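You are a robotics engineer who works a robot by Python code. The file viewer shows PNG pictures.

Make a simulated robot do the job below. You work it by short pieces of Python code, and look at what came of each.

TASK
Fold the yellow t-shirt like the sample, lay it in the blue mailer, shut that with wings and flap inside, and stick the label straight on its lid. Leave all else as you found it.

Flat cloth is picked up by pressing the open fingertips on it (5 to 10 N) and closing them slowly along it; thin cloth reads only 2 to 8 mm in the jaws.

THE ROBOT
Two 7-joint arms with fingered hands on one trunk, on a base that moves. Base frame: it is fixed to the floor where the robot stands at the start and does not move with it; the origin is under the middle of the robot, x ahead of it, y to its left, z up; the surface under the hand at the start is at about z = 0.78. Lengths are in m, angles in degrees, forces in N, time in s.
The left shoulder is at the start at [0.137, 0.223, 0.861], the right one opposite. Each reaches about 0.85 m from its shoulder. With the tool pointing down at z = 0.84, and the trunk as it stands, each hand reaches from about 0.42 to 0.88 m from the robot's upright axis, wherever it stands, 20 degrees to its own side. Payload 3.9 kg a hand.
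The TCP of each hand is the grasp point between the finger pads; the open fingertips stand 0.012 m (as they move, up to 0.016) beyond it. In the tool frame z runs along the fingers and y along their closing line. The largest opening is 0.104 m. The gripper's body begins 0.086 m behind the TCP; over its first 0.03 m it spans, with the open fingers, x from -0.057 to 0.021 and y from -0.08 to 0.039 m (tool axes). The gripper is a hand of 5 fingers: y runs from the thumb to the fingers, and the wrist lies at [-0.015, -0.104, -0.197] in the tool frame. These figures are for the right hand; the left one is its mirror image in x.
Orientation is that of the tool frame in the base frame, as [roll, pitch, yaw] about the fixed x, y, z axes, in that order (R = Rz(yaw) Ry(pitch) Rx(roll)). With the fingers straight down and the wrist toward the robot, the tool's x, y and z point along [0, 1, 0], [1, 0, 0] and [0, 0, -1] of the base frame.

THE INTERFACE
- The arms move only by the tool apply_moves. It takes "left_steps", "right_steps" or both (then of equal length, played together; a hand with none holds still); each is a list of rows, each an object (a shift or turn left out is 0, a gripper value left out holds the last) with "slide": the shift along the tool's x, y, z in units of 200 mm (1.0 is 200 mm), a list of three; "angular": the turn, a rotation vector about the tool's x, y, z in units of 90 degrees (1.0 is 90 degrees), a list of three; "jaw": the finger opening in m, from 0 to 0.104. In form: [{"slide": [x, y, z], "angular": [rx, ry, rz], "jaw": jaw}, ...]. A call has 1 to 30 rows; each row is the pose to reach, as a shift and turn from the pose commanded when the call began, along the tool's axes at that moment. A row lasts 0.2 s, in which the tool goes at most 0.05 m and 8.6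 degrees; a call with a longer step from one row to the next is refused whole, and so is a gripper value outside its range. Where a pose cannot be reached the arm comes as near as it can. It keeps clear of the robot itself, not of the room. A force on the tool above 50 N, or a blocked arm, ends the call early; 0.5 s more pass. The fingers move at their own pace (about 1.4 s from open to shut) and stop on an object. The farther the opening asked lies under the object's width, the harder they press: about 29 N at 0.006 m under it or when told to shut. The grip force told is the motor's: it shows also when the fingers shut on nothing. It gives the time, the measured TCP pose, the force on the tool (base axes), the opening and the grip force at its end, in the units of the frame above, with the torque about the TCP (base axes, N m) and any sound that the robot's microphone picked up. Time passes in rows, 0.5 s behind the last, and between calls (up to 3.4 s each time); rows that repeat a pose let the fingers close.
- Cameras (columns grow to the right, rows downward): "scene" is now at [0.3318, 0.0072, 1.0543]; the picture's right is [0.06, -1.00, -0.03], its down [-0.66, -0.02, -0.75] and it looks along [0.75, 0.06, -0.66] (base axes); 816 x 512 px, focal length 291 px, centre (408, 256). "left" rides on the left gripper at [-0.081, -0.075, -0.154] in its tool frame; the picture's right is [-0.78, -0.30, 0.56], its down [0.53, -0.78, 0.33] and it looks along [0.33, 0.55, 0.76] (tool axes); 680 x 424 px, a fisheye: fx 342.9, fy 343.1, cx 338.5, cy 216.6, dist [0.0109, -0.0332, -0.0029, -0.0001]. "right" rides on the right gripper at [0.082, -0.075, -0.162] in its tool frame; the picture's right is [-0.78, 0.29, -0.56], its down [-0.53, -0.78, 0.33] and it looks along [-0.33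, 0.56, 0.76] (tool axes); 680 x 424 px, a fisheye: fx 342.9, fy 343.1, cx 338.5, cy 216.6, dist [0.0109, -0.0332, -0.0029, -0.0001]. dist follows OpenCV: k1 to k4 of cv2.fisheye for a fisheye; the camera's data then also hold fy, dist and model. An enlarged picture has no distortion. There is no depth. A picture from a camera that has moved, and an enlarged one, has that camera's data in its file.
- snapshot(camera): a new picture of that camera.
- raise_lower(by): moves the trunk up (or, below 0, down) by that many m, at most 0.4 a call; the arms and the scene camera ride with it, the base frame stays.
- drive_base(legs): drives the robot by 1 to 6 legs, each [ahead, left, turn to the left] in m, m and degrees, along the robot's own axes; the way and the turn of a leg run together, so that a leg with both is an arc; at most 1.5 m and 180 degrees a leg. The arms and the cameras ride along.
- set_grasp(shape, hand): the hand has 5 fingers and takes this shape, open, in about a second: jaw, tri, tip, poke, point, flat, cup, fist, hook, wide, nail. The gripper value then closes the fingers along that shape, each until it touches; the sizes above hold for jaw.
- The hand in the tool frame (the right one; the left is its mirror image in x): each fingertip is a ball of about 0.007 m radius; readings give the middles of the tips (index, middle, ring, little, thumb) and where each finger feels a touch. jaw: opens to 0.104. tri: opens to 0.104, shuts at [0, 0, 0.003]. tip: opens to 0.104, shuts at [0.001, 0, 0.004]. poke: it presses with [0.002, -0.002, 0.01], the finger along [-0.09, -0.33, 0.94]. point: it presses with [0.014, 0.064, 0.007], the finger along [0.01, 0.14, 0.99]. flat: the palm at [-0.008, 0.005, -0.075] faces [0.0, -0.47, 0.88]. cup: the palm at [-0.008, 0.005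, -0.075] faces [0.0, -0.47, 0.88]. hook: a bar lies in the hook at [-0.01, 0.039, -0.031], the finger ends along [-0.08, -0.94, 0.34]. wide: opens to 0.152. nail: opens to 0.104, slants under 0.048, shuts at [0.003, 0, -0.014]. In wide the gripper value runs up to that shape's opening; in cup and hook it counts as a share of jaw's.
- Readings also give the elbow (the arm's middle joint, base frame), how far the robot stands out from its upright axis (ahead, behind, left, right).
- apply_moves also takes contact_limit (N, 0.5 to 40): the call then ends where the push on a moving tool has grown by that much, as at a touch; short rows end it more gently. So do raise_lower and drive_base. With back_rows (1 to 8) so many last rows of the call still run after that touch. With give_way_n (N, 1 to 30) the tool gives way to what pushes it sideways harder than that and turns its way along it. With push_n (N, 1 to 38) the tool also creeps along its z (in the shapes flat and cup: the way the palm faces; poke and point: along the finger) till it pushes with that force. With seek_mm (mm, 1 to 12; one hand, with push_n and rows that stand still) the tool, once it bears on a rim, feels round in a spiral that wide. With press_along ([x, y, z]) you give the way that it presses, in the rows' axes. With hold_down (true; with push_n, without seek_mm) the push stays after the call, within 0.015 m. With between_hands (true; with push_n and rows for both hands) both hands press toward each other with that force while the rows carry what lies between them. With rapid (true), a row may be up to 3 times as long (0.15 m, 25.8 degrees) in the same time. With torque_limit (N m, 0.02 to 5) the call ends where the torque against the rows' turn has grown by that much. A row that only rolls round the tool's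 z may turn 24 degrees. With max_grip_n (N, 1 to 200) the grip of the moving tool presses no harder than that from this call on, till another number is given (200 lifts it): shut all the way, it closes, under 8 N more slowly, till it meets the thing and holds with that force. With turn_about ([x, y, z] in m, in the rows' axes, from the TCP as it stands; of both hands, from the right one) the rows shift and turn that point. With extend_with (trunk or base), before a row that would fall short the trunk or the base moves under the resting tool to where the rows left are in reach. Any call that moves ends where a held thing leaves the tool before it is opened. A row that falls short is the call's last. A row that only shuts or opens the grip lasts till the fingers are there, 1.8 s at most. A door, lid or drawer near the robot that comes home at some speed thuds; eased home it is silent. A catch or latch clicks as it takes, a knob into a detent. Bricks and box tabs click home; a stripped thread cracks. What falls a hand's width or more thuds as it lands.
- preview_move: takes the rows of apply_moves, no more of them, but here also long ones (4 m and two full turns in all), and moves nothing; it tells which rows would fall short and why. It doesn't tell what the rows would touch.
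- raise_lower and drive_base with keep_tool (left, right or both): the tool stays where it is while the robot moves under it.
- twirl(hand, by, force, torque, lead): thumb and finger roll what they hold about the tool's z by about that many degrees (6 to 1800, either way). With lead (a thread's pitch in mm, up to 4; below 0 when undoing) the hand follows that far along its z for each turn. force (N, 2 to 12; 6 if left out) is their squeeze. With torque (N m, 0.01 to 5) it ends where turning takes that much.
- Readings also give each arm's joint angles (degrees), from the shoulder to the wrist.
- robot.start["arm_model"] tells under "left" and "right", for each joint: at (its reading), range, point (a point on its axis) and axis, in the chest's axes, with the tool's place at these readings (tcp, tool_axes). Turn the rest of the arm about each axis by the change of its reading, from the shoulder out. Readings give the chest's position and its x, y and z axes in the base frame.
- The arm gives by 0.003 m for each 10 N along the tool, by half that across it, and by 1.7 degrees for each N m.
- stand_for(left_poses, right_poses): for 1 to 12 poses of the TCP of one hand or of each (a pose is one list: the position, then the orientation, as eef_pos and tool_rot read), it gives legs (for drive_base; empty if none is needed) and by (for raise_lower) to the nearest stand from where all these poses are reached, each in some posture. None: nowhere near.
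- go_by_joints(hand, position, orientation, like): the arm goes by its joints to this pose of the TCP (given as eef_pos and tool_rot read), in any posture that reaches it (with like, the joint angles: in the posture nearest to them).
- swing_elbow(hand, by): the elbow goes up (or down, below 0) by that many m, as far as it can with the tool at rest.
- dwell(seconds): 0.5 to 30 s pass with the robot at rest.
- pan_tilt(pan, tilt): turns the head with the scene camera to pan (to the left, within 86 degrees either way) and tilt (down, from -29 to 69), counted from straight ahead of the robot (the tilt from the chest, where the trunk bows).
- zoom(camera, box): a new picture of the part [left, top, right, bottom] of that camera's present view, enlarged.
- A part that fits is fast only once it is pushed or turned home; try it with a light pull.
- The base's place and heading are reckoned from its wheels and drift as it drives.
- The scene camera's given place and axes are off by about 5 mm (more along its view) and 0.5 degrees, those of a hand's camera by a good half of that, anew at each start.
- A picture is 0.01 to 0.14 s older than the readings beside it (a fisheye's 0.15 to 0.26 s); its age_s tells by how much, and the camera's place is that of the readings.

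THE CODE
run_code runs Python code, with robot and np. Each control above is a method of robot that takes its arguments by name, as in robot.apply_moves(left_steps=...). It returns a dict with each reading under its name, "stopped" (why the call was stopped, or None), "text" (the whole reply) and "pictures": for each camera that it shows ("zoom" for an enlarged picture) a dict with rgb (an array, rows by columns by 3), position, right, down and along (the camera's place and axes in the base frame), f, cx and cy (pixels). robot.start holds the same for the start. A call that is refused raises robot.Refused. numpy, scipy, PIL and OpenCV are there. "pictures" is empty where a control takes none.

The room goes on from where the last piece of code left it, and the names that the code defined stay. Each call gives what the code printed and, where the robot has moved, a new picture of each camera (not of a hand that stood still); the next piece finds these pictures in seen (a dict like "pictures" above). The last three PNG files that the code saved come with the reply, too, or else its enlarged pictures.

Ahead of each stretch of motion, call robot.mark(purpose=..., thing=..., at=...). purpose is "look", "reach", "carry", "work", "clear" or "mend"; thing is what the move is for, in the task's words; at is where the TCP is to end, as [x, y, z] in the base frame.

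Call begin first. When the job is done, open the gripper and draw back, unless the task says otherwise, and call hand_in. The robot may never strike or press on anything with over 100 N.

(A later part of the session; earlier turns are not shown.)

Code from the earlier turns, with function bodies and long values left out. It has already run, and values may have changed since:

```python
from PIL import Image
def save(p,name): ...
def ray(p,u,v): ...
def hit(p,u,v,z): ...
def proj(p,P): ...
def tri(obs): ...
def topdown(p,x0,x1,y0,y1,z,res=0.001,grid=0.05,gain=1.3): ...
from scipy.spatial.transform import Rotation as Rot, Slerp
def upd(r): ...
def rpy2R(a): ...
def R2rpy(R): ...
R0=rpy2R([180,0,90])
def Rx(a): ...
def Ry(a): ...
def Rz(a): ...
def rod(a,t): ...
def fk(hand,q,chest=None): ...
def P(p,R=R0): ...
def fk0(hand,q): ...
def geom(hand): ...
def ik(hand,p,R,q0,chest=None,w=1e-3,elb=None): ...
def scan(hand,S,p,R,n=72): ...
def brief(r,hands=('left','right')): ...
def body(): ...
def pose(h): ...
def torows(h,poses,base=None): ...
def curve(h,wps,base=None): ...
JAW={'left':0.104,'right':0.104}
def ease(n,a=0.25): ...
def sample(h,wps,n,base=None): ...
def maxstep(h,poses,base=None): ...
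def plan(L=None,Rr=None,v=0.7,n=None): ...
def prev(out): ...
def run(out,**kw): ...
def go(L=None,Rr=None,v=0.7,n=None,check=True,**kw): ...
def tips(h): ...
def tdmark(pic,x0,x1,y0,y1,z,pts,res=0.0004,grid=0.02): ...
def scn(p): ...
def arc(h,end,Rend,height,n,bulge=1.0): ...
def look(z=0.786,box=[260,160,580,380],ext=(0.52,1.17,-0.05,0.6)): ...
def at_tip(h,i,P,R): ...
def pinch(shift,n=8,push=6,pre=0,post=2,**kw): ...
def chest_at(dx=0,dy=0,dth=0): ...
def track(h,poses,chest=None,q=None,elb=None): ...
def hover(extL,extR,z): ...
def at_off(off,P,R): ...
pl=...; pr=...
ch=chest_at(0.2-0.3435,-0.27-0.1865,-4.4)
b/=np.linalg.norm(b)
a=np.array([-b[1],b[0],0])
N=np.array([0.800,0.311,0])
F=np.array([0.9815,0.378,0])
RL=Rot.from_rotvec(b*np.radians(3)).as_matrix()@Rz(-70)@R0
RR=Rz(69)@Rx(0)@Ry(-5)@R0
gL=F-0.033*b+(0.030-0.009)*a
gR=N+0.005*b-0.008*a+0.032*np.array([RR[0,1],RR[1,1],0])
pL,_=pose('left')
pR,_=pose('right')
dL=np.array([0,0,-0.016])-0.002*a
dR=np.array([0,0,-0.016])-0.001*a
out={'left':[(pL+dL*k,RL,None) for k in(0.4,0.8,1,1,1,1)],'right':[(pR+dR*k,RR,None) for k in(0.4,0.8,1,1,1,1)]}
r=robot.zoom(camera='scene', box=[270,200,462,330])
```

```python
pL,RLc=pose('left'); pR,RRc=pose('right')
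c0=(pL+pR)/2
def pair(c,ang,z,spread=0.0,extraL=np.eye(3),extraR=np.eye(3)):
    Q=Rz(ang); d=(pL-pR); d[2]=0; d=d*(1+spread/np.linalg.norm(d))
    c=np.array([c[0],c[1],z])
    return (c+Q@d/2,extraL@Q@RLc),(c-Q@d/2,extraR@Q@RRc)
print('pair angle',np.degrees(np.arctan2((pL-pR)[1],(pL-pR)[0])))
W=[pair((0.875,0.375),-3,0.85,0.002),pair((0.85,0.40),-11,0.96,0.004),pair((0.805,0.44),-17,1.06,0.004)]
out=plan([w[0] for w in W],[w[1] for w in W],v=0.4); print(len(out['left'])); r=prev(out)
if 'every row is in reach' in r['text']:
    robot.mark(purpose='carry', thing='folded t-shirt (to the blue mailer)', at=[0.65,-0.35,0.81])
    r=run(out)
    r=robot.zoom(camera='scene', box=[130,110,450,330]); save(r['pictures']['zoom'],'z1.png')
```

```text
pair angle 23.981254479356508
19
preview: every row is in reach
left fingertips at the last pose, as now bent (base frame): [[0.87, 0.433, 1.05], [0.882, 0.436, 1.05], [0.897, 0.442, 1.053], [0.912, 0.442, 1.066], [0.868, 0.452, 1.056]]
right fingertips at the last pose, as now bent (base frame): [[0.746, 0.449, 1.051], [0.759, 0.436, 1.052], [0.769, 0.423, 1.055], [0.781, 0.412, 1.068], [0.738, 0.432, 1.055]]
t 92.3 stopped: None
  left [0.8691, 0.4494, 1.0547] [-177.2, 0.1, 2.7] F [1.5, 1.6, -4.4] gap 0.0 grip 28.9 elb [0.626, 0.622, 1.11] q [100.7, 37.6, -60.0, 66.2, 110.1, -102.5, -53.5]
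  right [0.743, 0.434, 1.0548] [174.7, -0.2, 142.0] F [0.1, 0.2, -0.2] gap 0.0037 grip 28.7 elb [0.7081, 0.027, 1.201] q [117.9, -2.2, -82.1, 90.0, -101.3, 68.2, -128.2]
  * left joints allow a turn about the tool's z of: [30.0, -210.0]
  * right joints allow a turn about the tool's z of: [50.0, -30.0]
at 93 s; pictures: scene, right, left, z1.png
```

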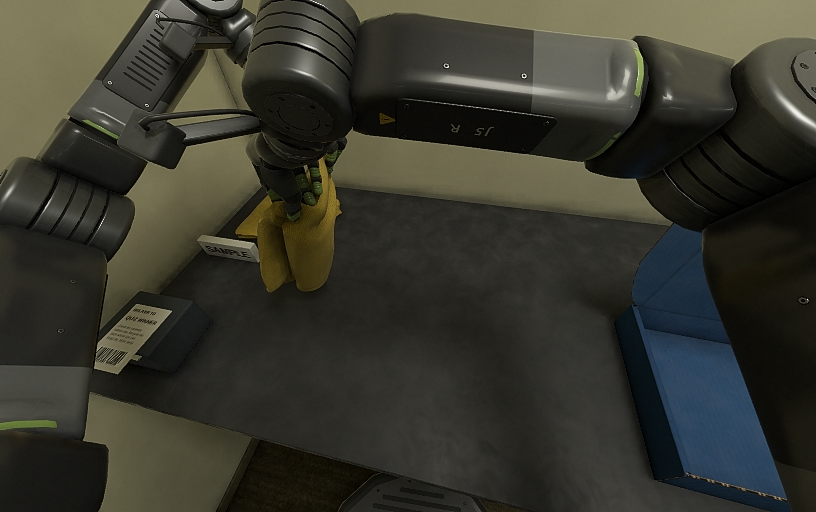

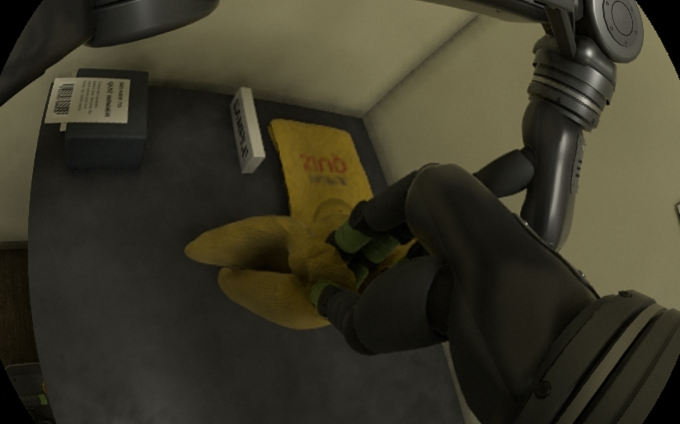

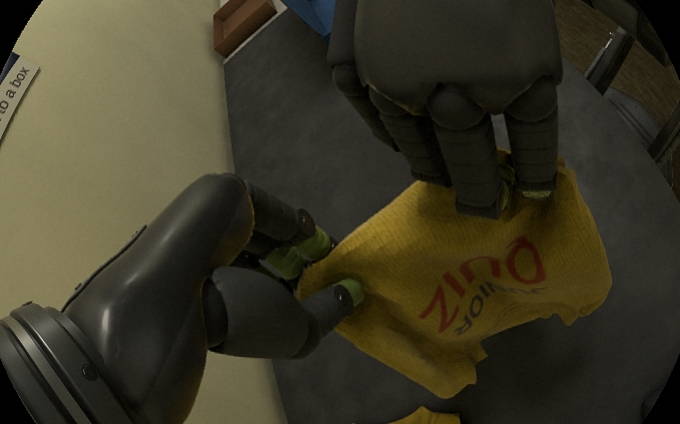

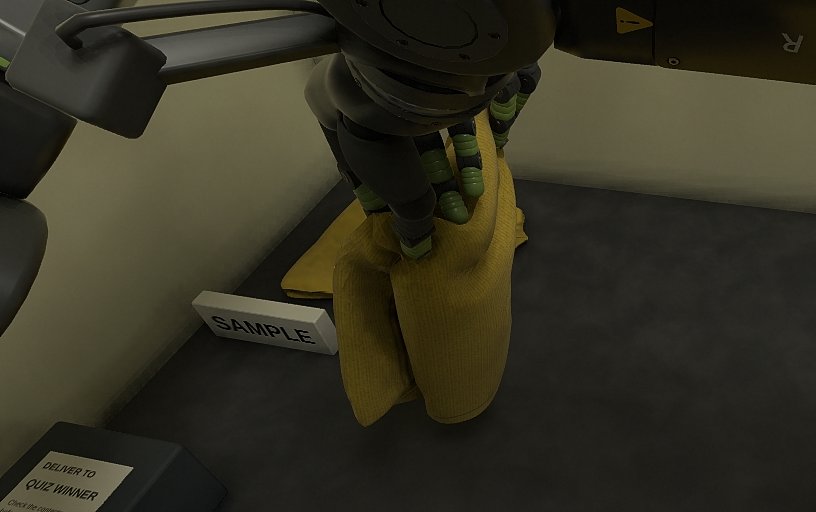

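```python
robot.mark(purpose='carry', thing='folded t-shirt (to the blue mailer)', at=[0.65,-0.35,0.81])
r=robot.drive_base(legs=[[-0.175,-0.41,-4.4]]); brief(r); body()
```

```text
t 96.5 stopped: None
  left [0.7234, -0.0239, 1.055] [-177.2, 0.0, -2.5] F [1.8, 1.7, -4.0] gap 0.0 grip 29.2 elb [0.497, 0.171, 1.11] q [100.7, 37.6, -60.0, 66.3, 110.1, -102.5, -53.4]
  right [0.5966, -0.0271, 1.0557] [174.9, -0.2, 136.8] F [0.1, 0.1, -0.3] gap 0.0037 grip 28.8 elb [0.525, -0.428, 1.201] q [118.0, -2.4, -81.9, 89.7, -101.1, 68.4, -128.4]
{'robot x, y, heading': [0.177, -0.2328, -0.8], 'chest position': [0.1854, -0.2327, 1.0875], 'chest axes': [[0.9917, -0.0131, -0.1279], [0.013, 0.9999, -0.0013], [0.1279, -0.0003, 0.9918]], 'trunk travel left (down, up)': [-0.204, 0.187], 'stands out': [0.61, 0.41, 0.49, 0.28], 'head pan, tilt': [7.9, 39.9]}
at 97 s; pictures: scene, right, left
```

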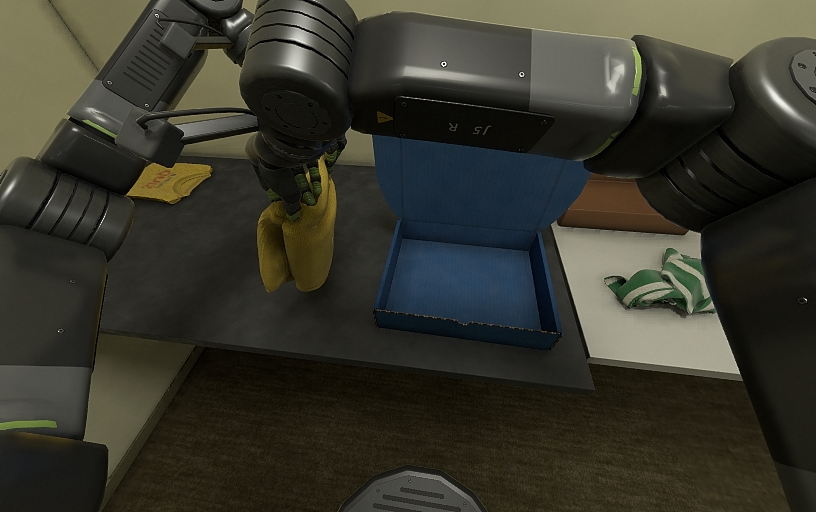

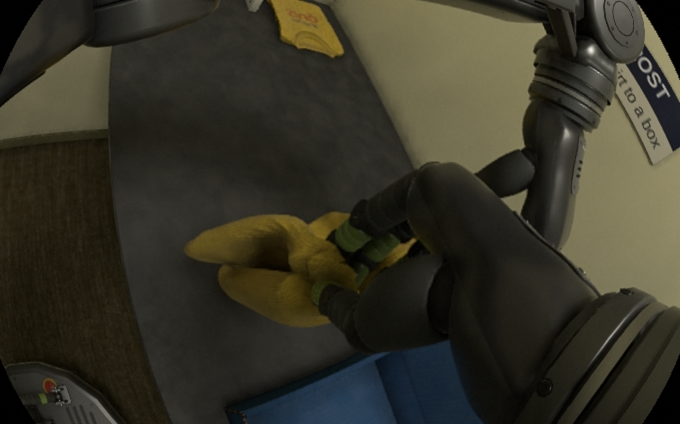

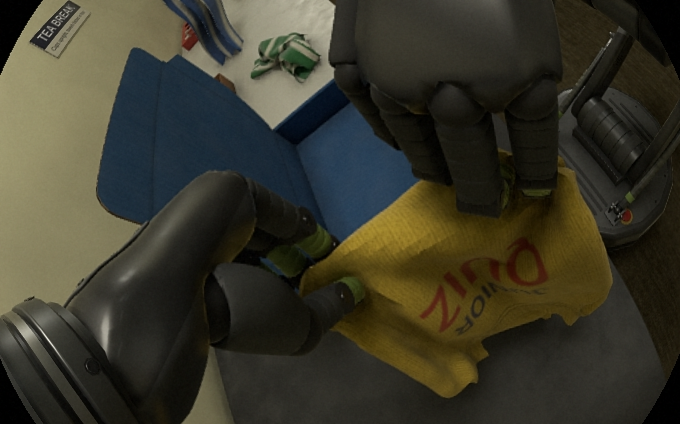

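```python
S11=dict(seen)
r=robot.zoom(camera='scene', box=[300,180,588,361]); Zb3=r['pictures']['zoom']; save(Zb3,'z1.png')
r=robot.zoom(camera='right', box=[170,190,470,424]); Zr=r['pictures']['zoom']; save(Zr,'z2.png')
r=robot.zoom(camera='left', box=[80,20,380,260]); Zl=r['pictures']['zoom']; save(Zl,'z3.png')
print(Zb3['rgb'].shape,Zr['rgb'].shape,Zl['rgb'].shape)
```

```text
(512, 816, 3) (680, 680, 3) (680, 680, 3)
at 98 s; pictures: z1.png, z2.png, z3.png
```

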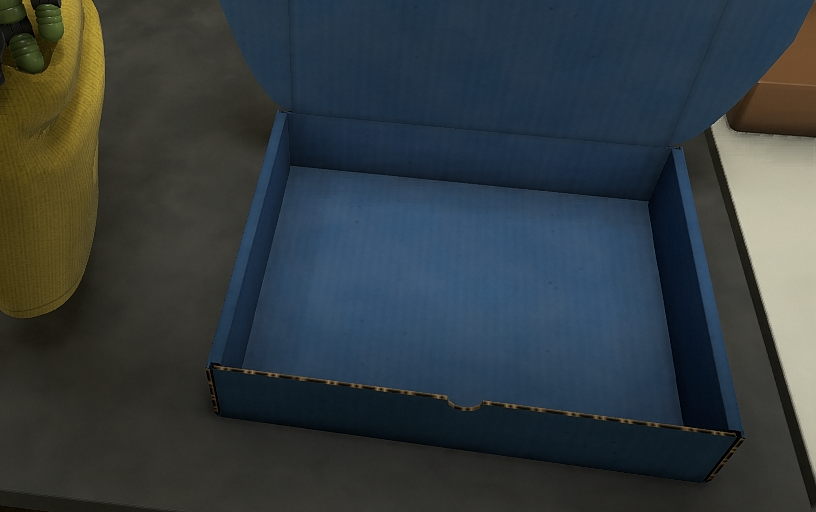

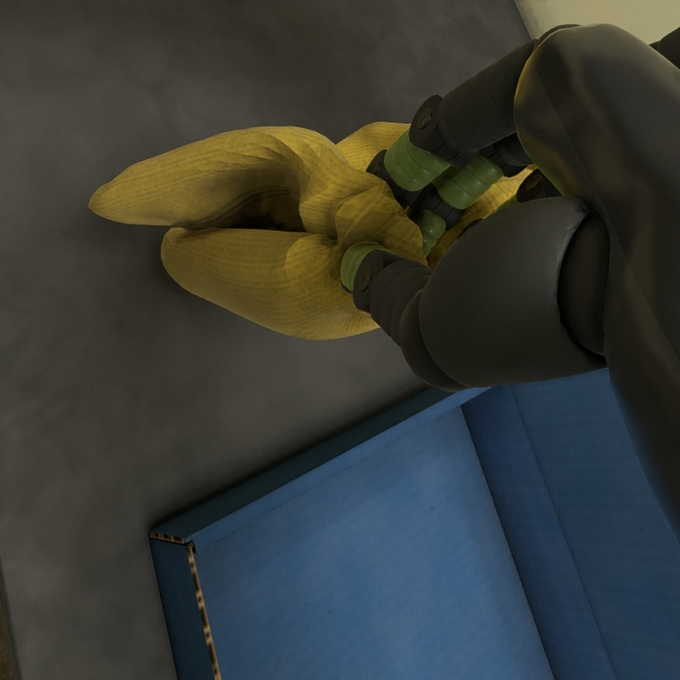

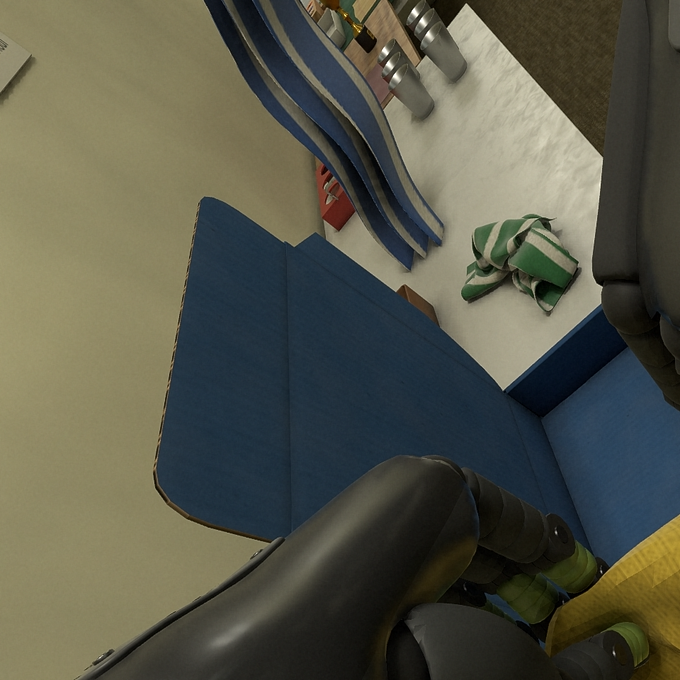

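```python
z3=scn(Zb3)
print('outer bottom FL',hit(z3,217,415,0.78),'right cam',hit(Zr,149,535,0.78))
print('outer bottom FR',hit(z3,707,482,0.78))
print('floor BL',hit(z3,290,166,0.783),'right cam',hit(Zr,461,405,0.783))
print('floor BR',hit(z3,648,202,0.783),'left cam',hit(Zl,540,417,0.783))
print('floor L front',hit(z3,243,367,0.783),'floor R front',hit(z3,682,425,0.783))
for z in(0.83,0.835,0.84): print(z,'top FL',hit(z3,213,365,z),hit(Zr,190,543,z),'top FR',hit(z3,740,436,z),'BL',hit(z3,287,113,z),'BR',hit(z3,673,148,z),hit(Zl,505,393,z))
print('collar corner',tri([(Zr,90,206),(scn(S11['scene']),268,293)]))
print('hem corner',tri([(Zr,163,245),(scn(S11['scene']),301,290)]))
print('collar tips', hit(S11['left'],568,324,0.85),hit(S11['left'],487,355,0.85),hit(S11['left'],453,397,0.86),hit(S11['left'],610,290,0.86))
```

```text
outer bottom FL [ 0.5861 -0.117   0.78  ] right cam [ 0.5831 -0.1199  0.78  ]
outer bottom FR [ 0.5754 -0.439   0.78  ]
floor BL [ 0.8329 -0.1335  0.783 ] right cam [ 0.8357 -0.1509  0.783 ]
floor BR [ 0.8221 -0.4386  0.783 ] left cam [ 0.8301 -0.4401  0.783 ]
floor L front [ 0.6241 -0.1285  0.783 ] floor R front [ 0.6131 -0.4293  0.783 ]
0.83 top FL [ 0.5944 -0.1175  0.83  ] [ 0.5886 -0.1236  0.83  ] top FR [ 0.5817 -0.4429  0.83  ] BL [ 0.849  -0.1301  0.83  ] BR [ 0.8388 -0.4476  0.83  ] [ 0.8388 -0.4596  0.83  ]
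0.835 top FL [ 0.5914 -0.1186  0.835 ] [ 0.5871 -0.1225  0.835 ] top FR [ 0.5788 -0.4405  0.835 ] BL [ 0.8432 -0.1311  0.835 ] BR [ 0.833  -0.4451  0.835 ] [ 0.8362 -0.453   0.835 ]
0.84 top FL [ 0.5883 -0.1198  0.84  ] [ 0.5856 -0.1213  0.84  ] top FR [ 0.5758 -0.438   0.84  ] BL [ 0.8373 -0.1321  0.84  ] BR [ 0.8273 -0.4426  0.84  ] [ 0.8337 -0.4464  0.84  ]
collar corner (array([0.5633, 0.0486, 0.898 ]), [0.000509655716261301, 0.0005096557162613746])
hem corner (array([0.6161, 0.032 , 0.8357]), [0.0007243316281785402, 0.0007243316281784118])
collar tips [0.6138 0.0639 0.85  ] [0.7013 0.0456 0.85  ] [0.7504 0.0686 0.86  ] [0.5604 0.0619 0.86  ]
at 98 s; pictures: none, as the robot has not moved
```

```python
for (u,v),z in (((200,200),1.15),((157,470),1.15),((287,245),1.092),((290,530),1.092)): print(hit(Zl,u,v,z))
pL,RLc=pose('left'); pR,RRc=pose('right')
W=[pair((0.685,-0.12),0,1.072,0,Ry(-8)),pair((0.704,-0.222),1,1.062,0,Ry(-12)),pair((0.706,-0.205),1,1.012,0,Ry(-12))]
out=plan([w[0] for w in W],[w[1] for w in W],v=0.38); print(len(out['left'])); r=prev(out)
if 'every row is in reach' in r['text']:
    r=run(out)
    r=robot.zoom(camera='scene', box=[300,150,620,350]); save(r['pictures']['zoom'],'z1.png')
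```

```text
[ 0.8296 -0.3997  1.15  ]
[ 0.8392 -0.1574  1.15  ]
[ 0.8314 -0.4275  1.092 ]
[ 0.8452 -0.1511  1.092 ]
22
preview: every row is in reach
left fingertips at the last pose, as now bent (base frame): [[0.763, -0.215, 1.003], [0.781, -0.206, 1.011], [0.796, -0.204, 1.017], [0.809, -0.207, 1.032], [0.76, -0.199, 1.009]]
right fingertips at the last pose, as now bent (base frame): [[0.647, -0.193, 1.008], [0.659, -0.207, 1.009], [0.667, -0.223, 1.011], [0.678, -0.234, 1.024], [0.638, -0.21, 1.01]]
t 103.6 stopped: None
  left [0.7696, -0.2021, 1.0116] [-176.7, -11.8, -1.8] F [0.9, 1.1, -4.1] gap 0.0 grip 29.0 elb [0.54, 0.082, 1.096] q [97.9, 20.6, -64.7, 69.0, 96.5, -81.8, -45.8]
  right [0.643, -0.208, 1.0118] [174.8, -0.3, 137.9] F [0.0, 0.5, 0.0] gap 0.0037 grip 29.0 elb [0.504, -0.602, 1.16] q [111.8, 28.9, -85.4, 109.3, -98.6, 61.6, -141.8]
  * left joints allow a turn about the tool's z of: [50.0, -100.0]
  * right joints allow a turn about the tool's z of: [150.0, -20.0]
at 104 s; pictures: scene, right, left, z1.png
```

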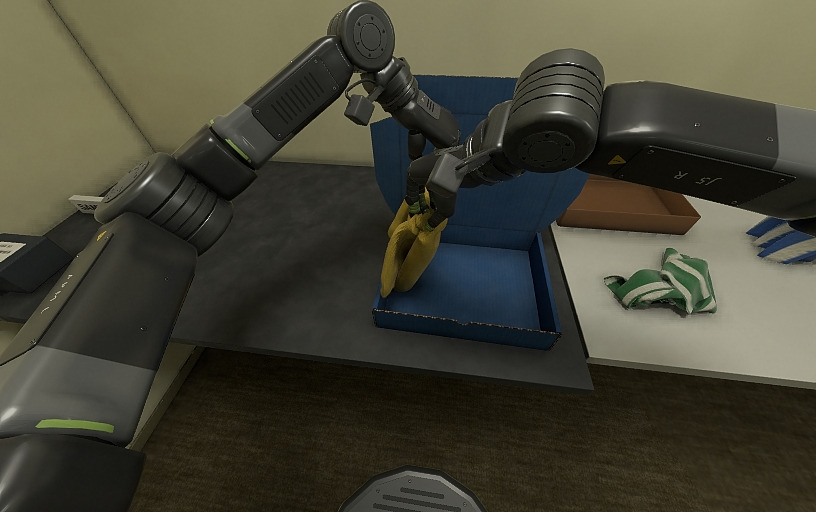

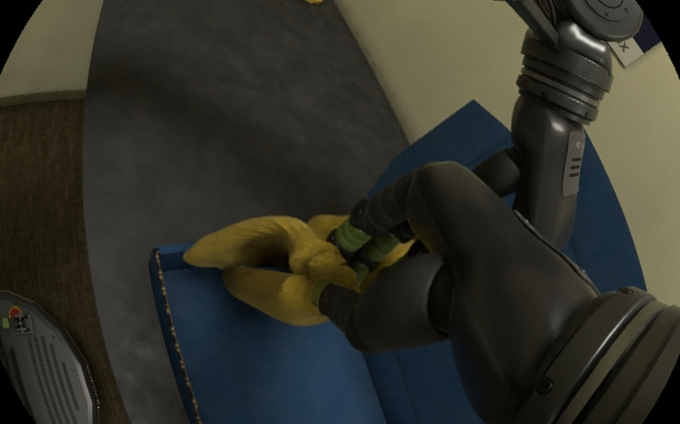

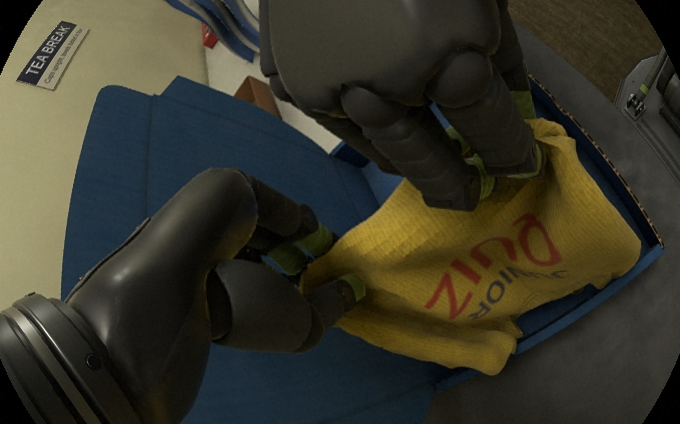

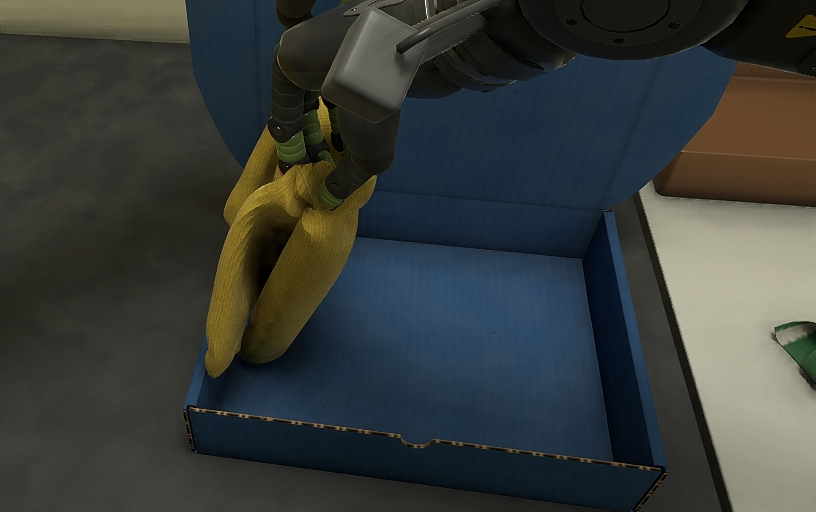

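```python
zz=scn(r['pictures']['zoom'])
print('near collar corner',tri([(zz,215,378),(seen['right'],186,263),(seen['left'],638,262)]))
print('far corner',tri([(zz,228,222),(seen['left'],492,374)]))
print('hem',tri([(zz,245,358),(seen['right'],223,280)]))
print('wall top in left cam',[hit(seen['left'],u,v,0.842) for u,v in((660,250),(520,352),(437,388))])
```

```text
near collar corner (array([ 0.6161, -0.1294,  0.8331]), [0.003814216610166704, 0.004161938724127899, 0.006563001316352338])
far corner (array([ 0.7825, -0.1139,  0.8358]), [0.00032010671370096537, 0.00032010671370093604])
hem (array([ 0.661 , -0.1493,  0.8022]), [0.0028879997958709304, 0.002887999795871016])
wall top in left cam [array([ 0.5927, -0.1172,  0.842 ]), array([ 0.7466, -0.1196,  0.842 ]), array([ 0.8391, -0.1257,  0.842 ])]
at 104 s; pictures: none, as the robot has not moved
```

```python
EL=Ry(-12)
W=[pair((0.706,-0.232),1,0.992,0,EL),pair((0.705,-0.28),1,0.948,0,EL),pair((0.704,-0.328),1,0.885,0,EL),pair((0.703,-0.357),1,0.835,0,Ry(-9)),pair((0.703,-0.366),1,0.813,0,Ry(-7))]
out=plan([w[0] for w in W],[w[1] for w in W],v=0.42); print(len(out['left'])); r=prev(out)
if 'every row is in reach' in r['text']:
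    r=run(out)
    r=robot.zoom(camera='scene', box=[330,170,620,352]); zz=r['pictures']['zoom']; save(zz,'z1.png')
    Image.fromarray(topdown(scn(zz),0.55,0.87,-0.47,-0.09,0.80,res=0.0005)).save('z2.png'); print(tips('left'),tips('right'))
```

```text
16
preview: every row is in reach
left fingertips at the last pose, as now bent (base frame): [[0.76, -0.378, 0.806], [0.779, -0.368, 0.812], [0.795, -0.365, 0.817], [0.809, -0.368, 0.831], [0.758, -0.36, 0.811]]
right fingertips at the last pose, as now bent (base frame): [[0.644, -0.354, 0.809], [0.656, -0.368, 0.81], [0.663, -0.384, 0.812], [0.674, -0.395, 0.826], [0.635, -0.371, 0.812]]
t 108.2 stopped: None
  left [0.7675, -0.3642, 0.8138] [-177.3, -7.4, -1.3] F [1.3, 1.2, -3.1] gap 0.0 grip 28.8 elb [0.545, -0.05, 1.019] q [85.1, -2.6, -77.9, 47.6, 92.2, -61.4, -49.1]
  right [0.6402, -0.3691, 0.8135] [175.0, -0.1, 137.9] F [-0.3, 0.3, 0.3] gap 0.0037 grip 28.6 elb [0.412, -0.722, 1.055] q [89.7, 56.4, -96.6, 118.4, -114.9, 40.6, -157.8]
  * left joints allow a turn about the tool's z of: [20.0, -110.0]
  * right joints allow a turn about the tool's z of: [170.0, 0.0]
[[ 0.759  -0.379   0.8062]
 [ 0.7774 -0.3685  0.8114]
 [ 0.7941 -0.3661  0.8168]
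 [ 0.8089 -0.3689  0.8308]
 [ 0.7568 -0.361   0.8123]] [[ 0.6443 -0.3552  0.8091]
 [ 0.656  -0.3681  0.8101]
 [ 0.6633 -0.3846  0.8123]
 [ 0.6746 -0.3945  0.8253]
 [ 0.6352 -0.37    0.8118]]
at 108 s; pictures: scene, right, left, z1.png, z2.png
```

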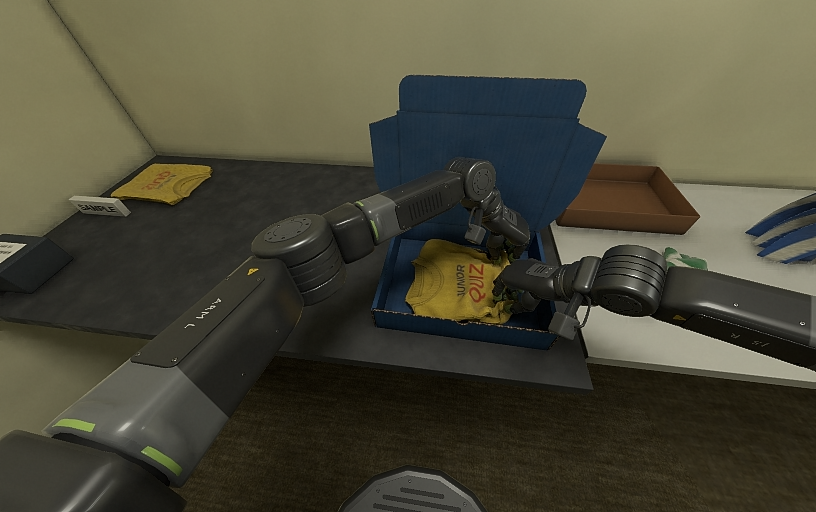

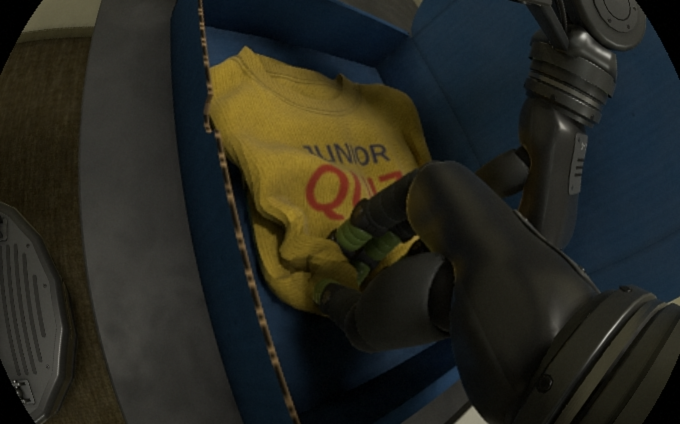

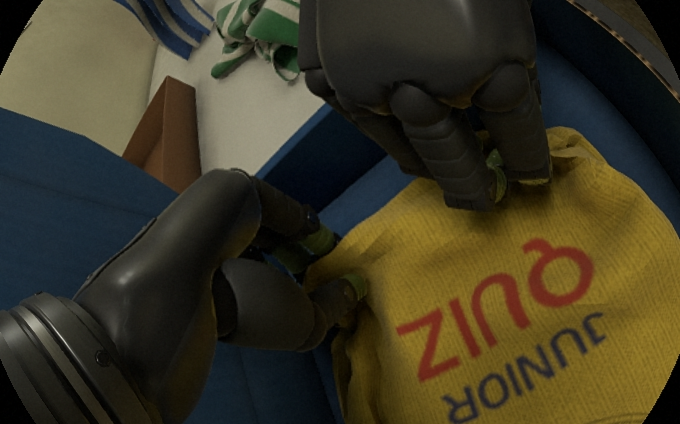

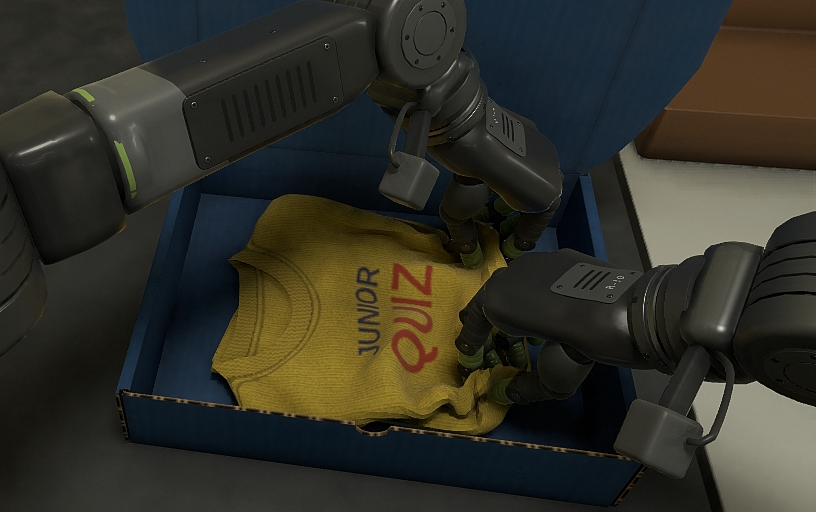

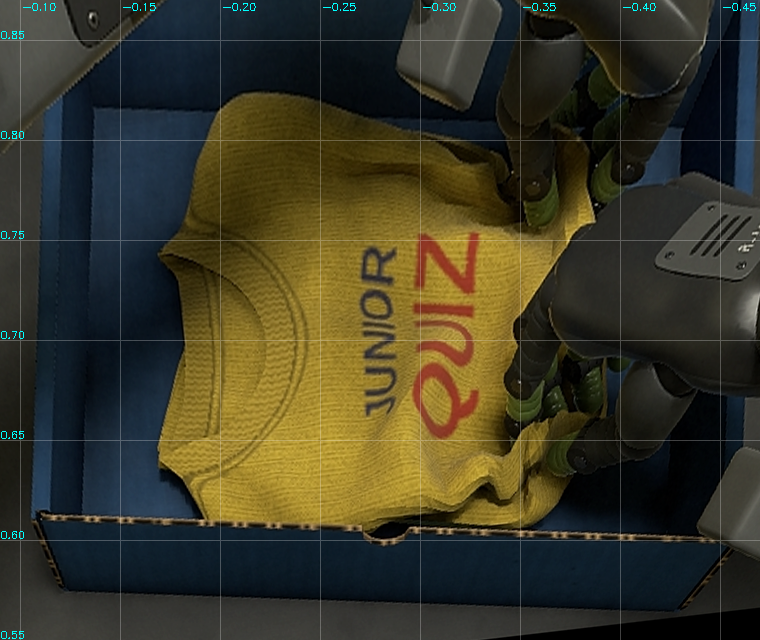

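```python
S12=dict(seen)
r=robot.zoom(camera='right', box=[160,10,460,330]); Zr=r['pictures']['zoom']; save(Zr,'z1.png')
r=robot.zoom(camera='scene', box=[385,230,535,335]); Za=r['pictures']['zoom']; save(Za,'z2.png')
r=robot.zoom(camera='left', box=[280,100,680,424]); Zl=r['pictures']['zoom']; save(Zl,'z3.png')
```

```text
at 108 s; pictures: z1.png, z2.png, z3.png
```

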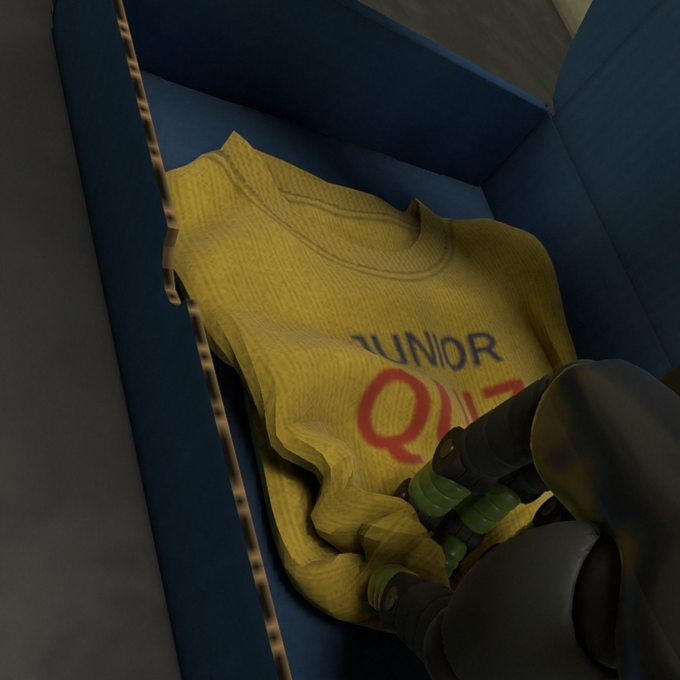

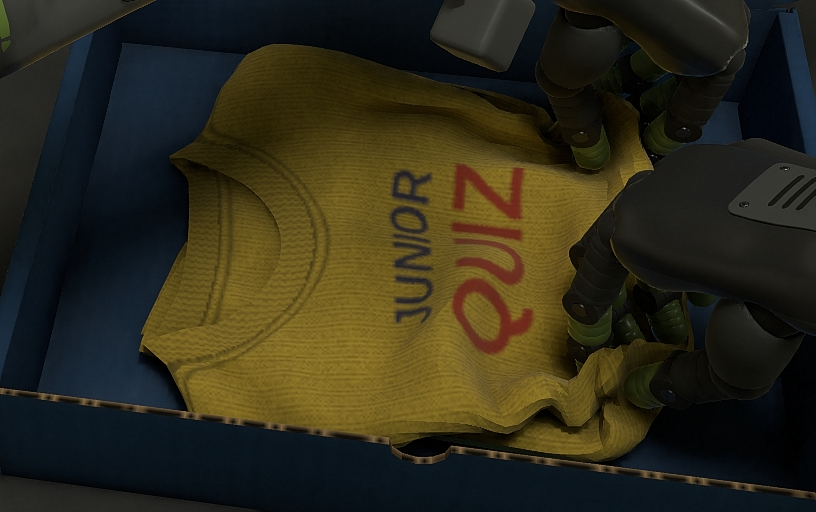

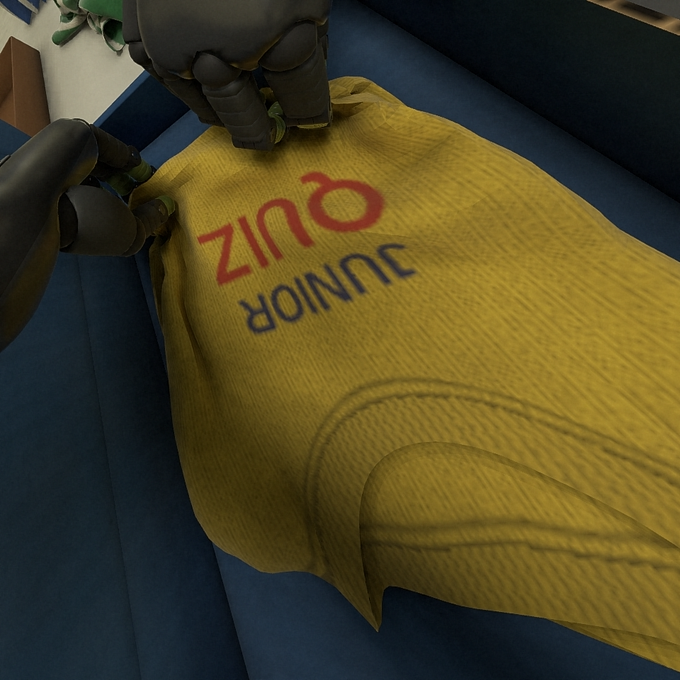

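```python
za=scn(Za)
print('far shoulder',tri([(Zr,540,240),(za,262,47),(Zl,213,548)]))
print('far collar pt',tri([(Zr,417,199),(za,170,157),(Zl,378,631)]))
print('near collar pt',tri([(Zr,234,131),(za,141,349)]))
print('Q',tri([(Zr,395,415),(za,480,305),(Zl,345,205)]))
robot.mark(purpose='clear', thing='folded t-shirt', at=[0.62,-0.45,0.95])
pL,RLc=pose('left'); pR,RRc=pose('right')
opn={'left':[(pL+np.array([0,-0.004,-0.004])*k,RLc,0.04*k) for k in(0.25,0.5,0.75,1)],'right':[(pR+np.array([-0.002,-0.002,-0.005])*k,RRc,0.044*k) for k in(0.25,0.5,0.75,1)]}
L=[(pL+[-0.002,-0.012,0.03],RLc),(pL+[-0.02,0.0,0.085],RLc),([0.66,-0.16,0.93],Rz(-60)@R0)]
Rr=[(pR+[0,-0.008,0.03],RRc),(pR+[-0.005,-0.02,0.085],RRc),([0.62,-0.45,0.94],Rz(35)@R0)]
out={h:opn[h]+sample(h,w,13,base=opn[h][-1][:2]) for h,w in(('left',L),('right',Rr))}
print([maxstep(h,out[h]) for h in out]); r=prev(out)
if 'every row is in reach' in r['text']:
    r=run(out); JAW.update(left=0.04,right=0.044)
    r=robot.zoom(camera='scene', box=[330,170,620,352]); zz=r['pictures']['zoom']; save(zz,'z1.png')
    Image.fromarray(topdown(scn(zz),0.55,0.87,-0.47,-0.09,0.805,res=0.0005)).save('z2.png')
```

```text
far shoulder (array([ 0.8004, -0.2084,  0.8227]), [0.007344285298476394, 0.0031855765092864007, 0.0050669454216701335])
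far collar pt (array([ 0.7542, -0.1682,  0.7914]), [0.001860070746494369, 0.002767090550651536, 0.0014449145581361344])
near collar pt (array([ 0.6386, -0.1701,  0.8023]), [0.002414762504707404, 0.002414762504707267])
Q (array([ 0.6658, -0.3074,  0.8094]), [0.0021679745695904425, 0.002001073673733982, 0.001742333405337205])
[np.float64(0.7411577886513807), np.float64(0.34926878030086217)]
preview: every row is in reach
left fingertips at the last pose, as now bent (base frame): [[0.661, -0.177, 0.925], [0.671, -0.158, 0.928], [0.684, -0.147, 0.931], [0.699, -0.141, 0.942], [0.65, -0.162, 0.93]]
right fingertips at the last pose, as now bent (base frame): [[0.626, -0.436, 0.935], [0.635, -0.452, 0.936], [0.639, -0.47, 0.939], [0.648, -0.482, 0.952], [0.614, -0.451, 0.939]]
t 112.2 stopped: None
  left [0.66, -0.1594, 0.9305] [-179.7, 0.1, 30.1] F [1.4, 0.7, -2.6] gap 0.0405 grip 0.1 elb [0.475, 0.202, 1.09] q [98.4, 44.8, -82.9, 108.8, 89.8, -60.6, 5.9]
  right [0.6197, -0.4493, 0.9394] [179.8, 0.0, 124.8] F [-0.2, 0.1, 0.1] gap 0.043 grip 0.1 elb [0.353, -0.757, 1.107] q [107.1, 68.5, -90.3, 124.1, -96.1, 60.7, -156.5]
  * left joints allow a turn about the tool's z of: [170.0, -190.0]
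  * right joints allow a turn about the tool's z of: [340.0, -10.0]
at 112 s; pictures: scene, right, left, z1.png, z2.png
```

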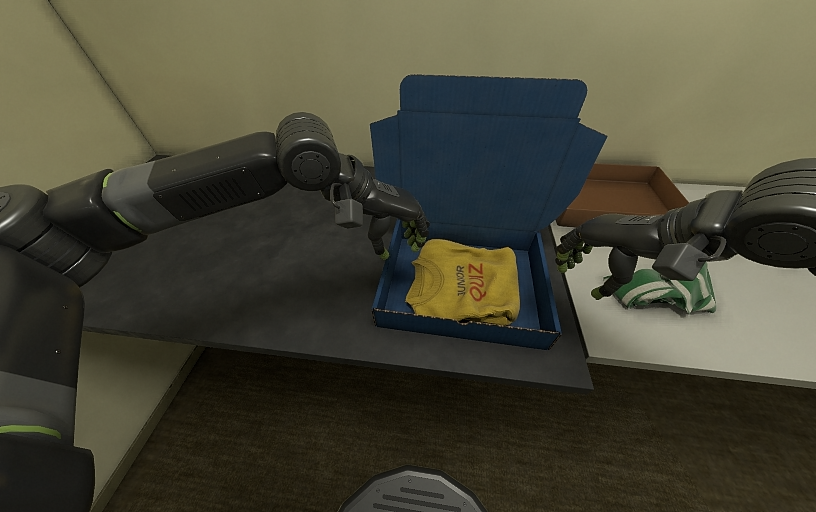

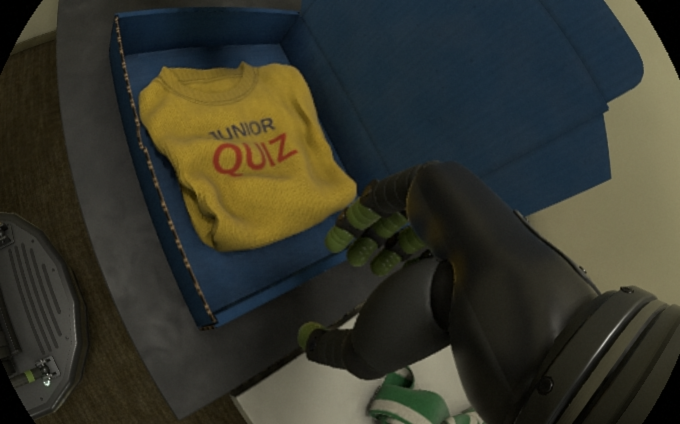

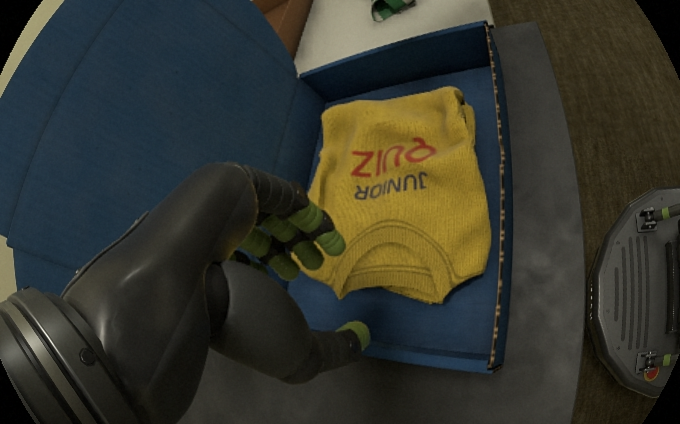

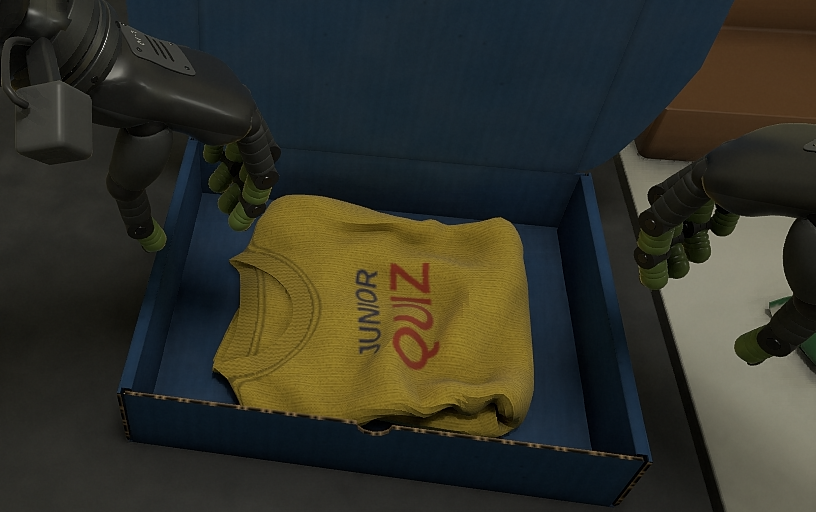

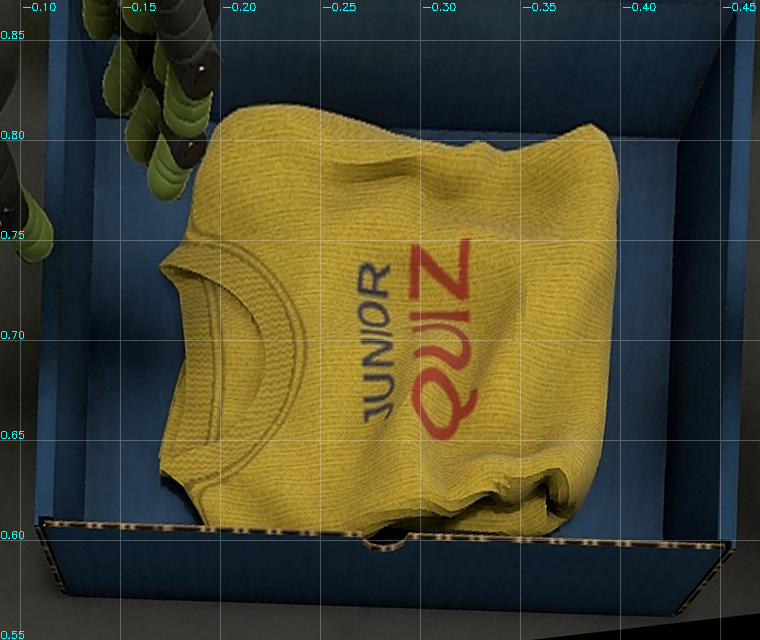

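```python
S13=dict(seen)
a_=topdown(S13['left'],0.55,0.87,-0.47,-0.09,0.805,res=0.0006,grid=0.02); b_=topdown(S13['right'],0.55,0.87,-0.47,-0.09,0.805,res=0.0006,grid=0.02)
h=min(a_.shape[0],b_.shape[0]); Image.fromarray(np.hstack([a_[:h],b_[:h]])).save('z1.png')
r=robot.zoom(camera='right', box=[110,20,370,280]); Zr=r['pictures']['zoom']; save(Zr,'z2.png')
r=robot.zoom(camera='scene', box=[340,60,640,248]); Zlid=r['pictures']['zoom']; save(Zlid,'z3.png')
```

```text
at 112 s; pictures: z1.png, z2.png, z3.png
```

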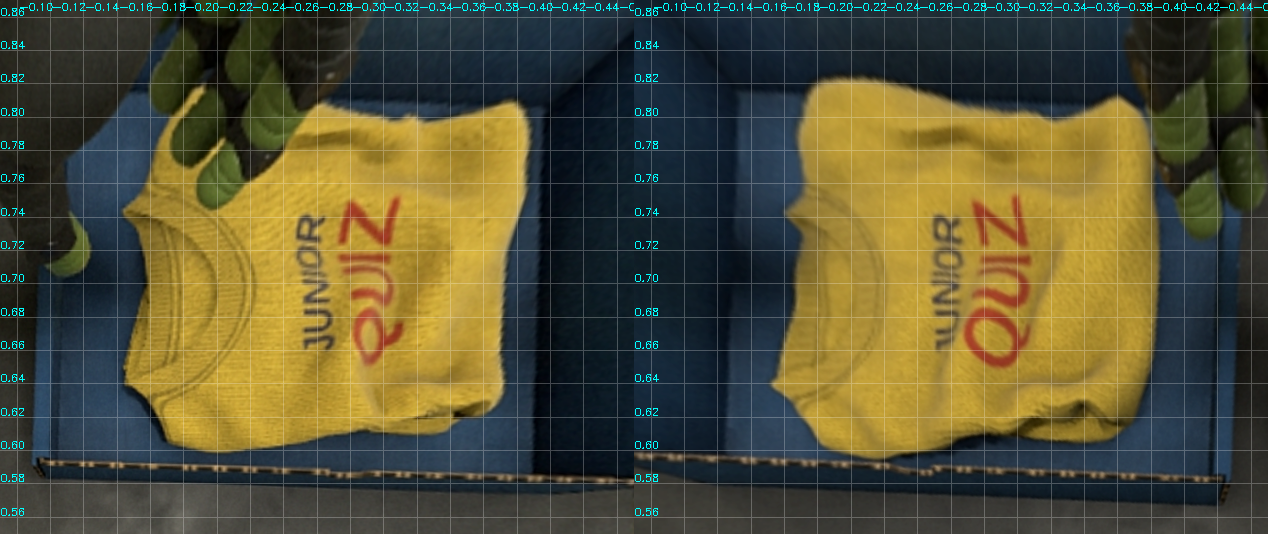

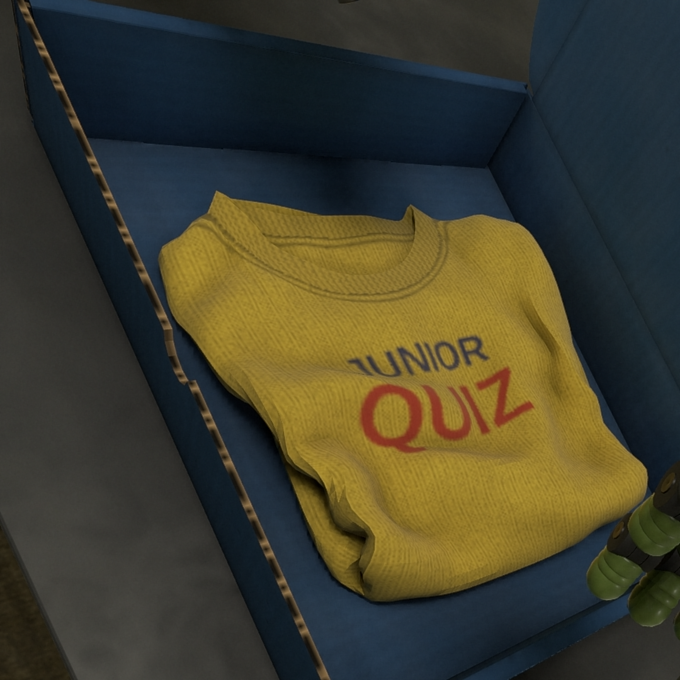

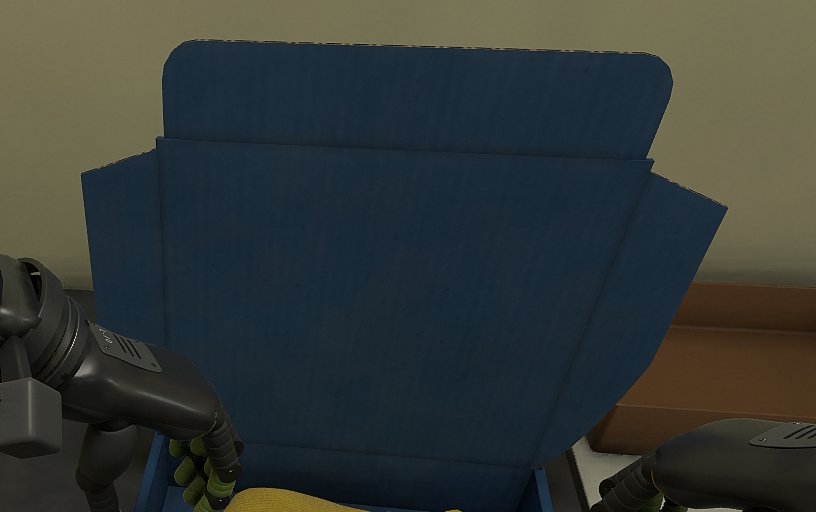

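```python
r=robot.zoom(camera='right', box=[440,0,680,240]); Zr2=r['pictures']['zoom']; save(Zr2,'z1.png')
r=robot.zoom(camera='left', box=[270,0,560,400]); Zl2=r['pictures']['zoom']; save(Zl2,'z2.png')
r=robot.zoom(camera='scene', box=[360,205,584,355]); Zs3=r['pictures']['zoom']; save(Zs3,'z3.png')
```

```text
at 112 s; pictures: z1.png, z2.png, z3.png
```

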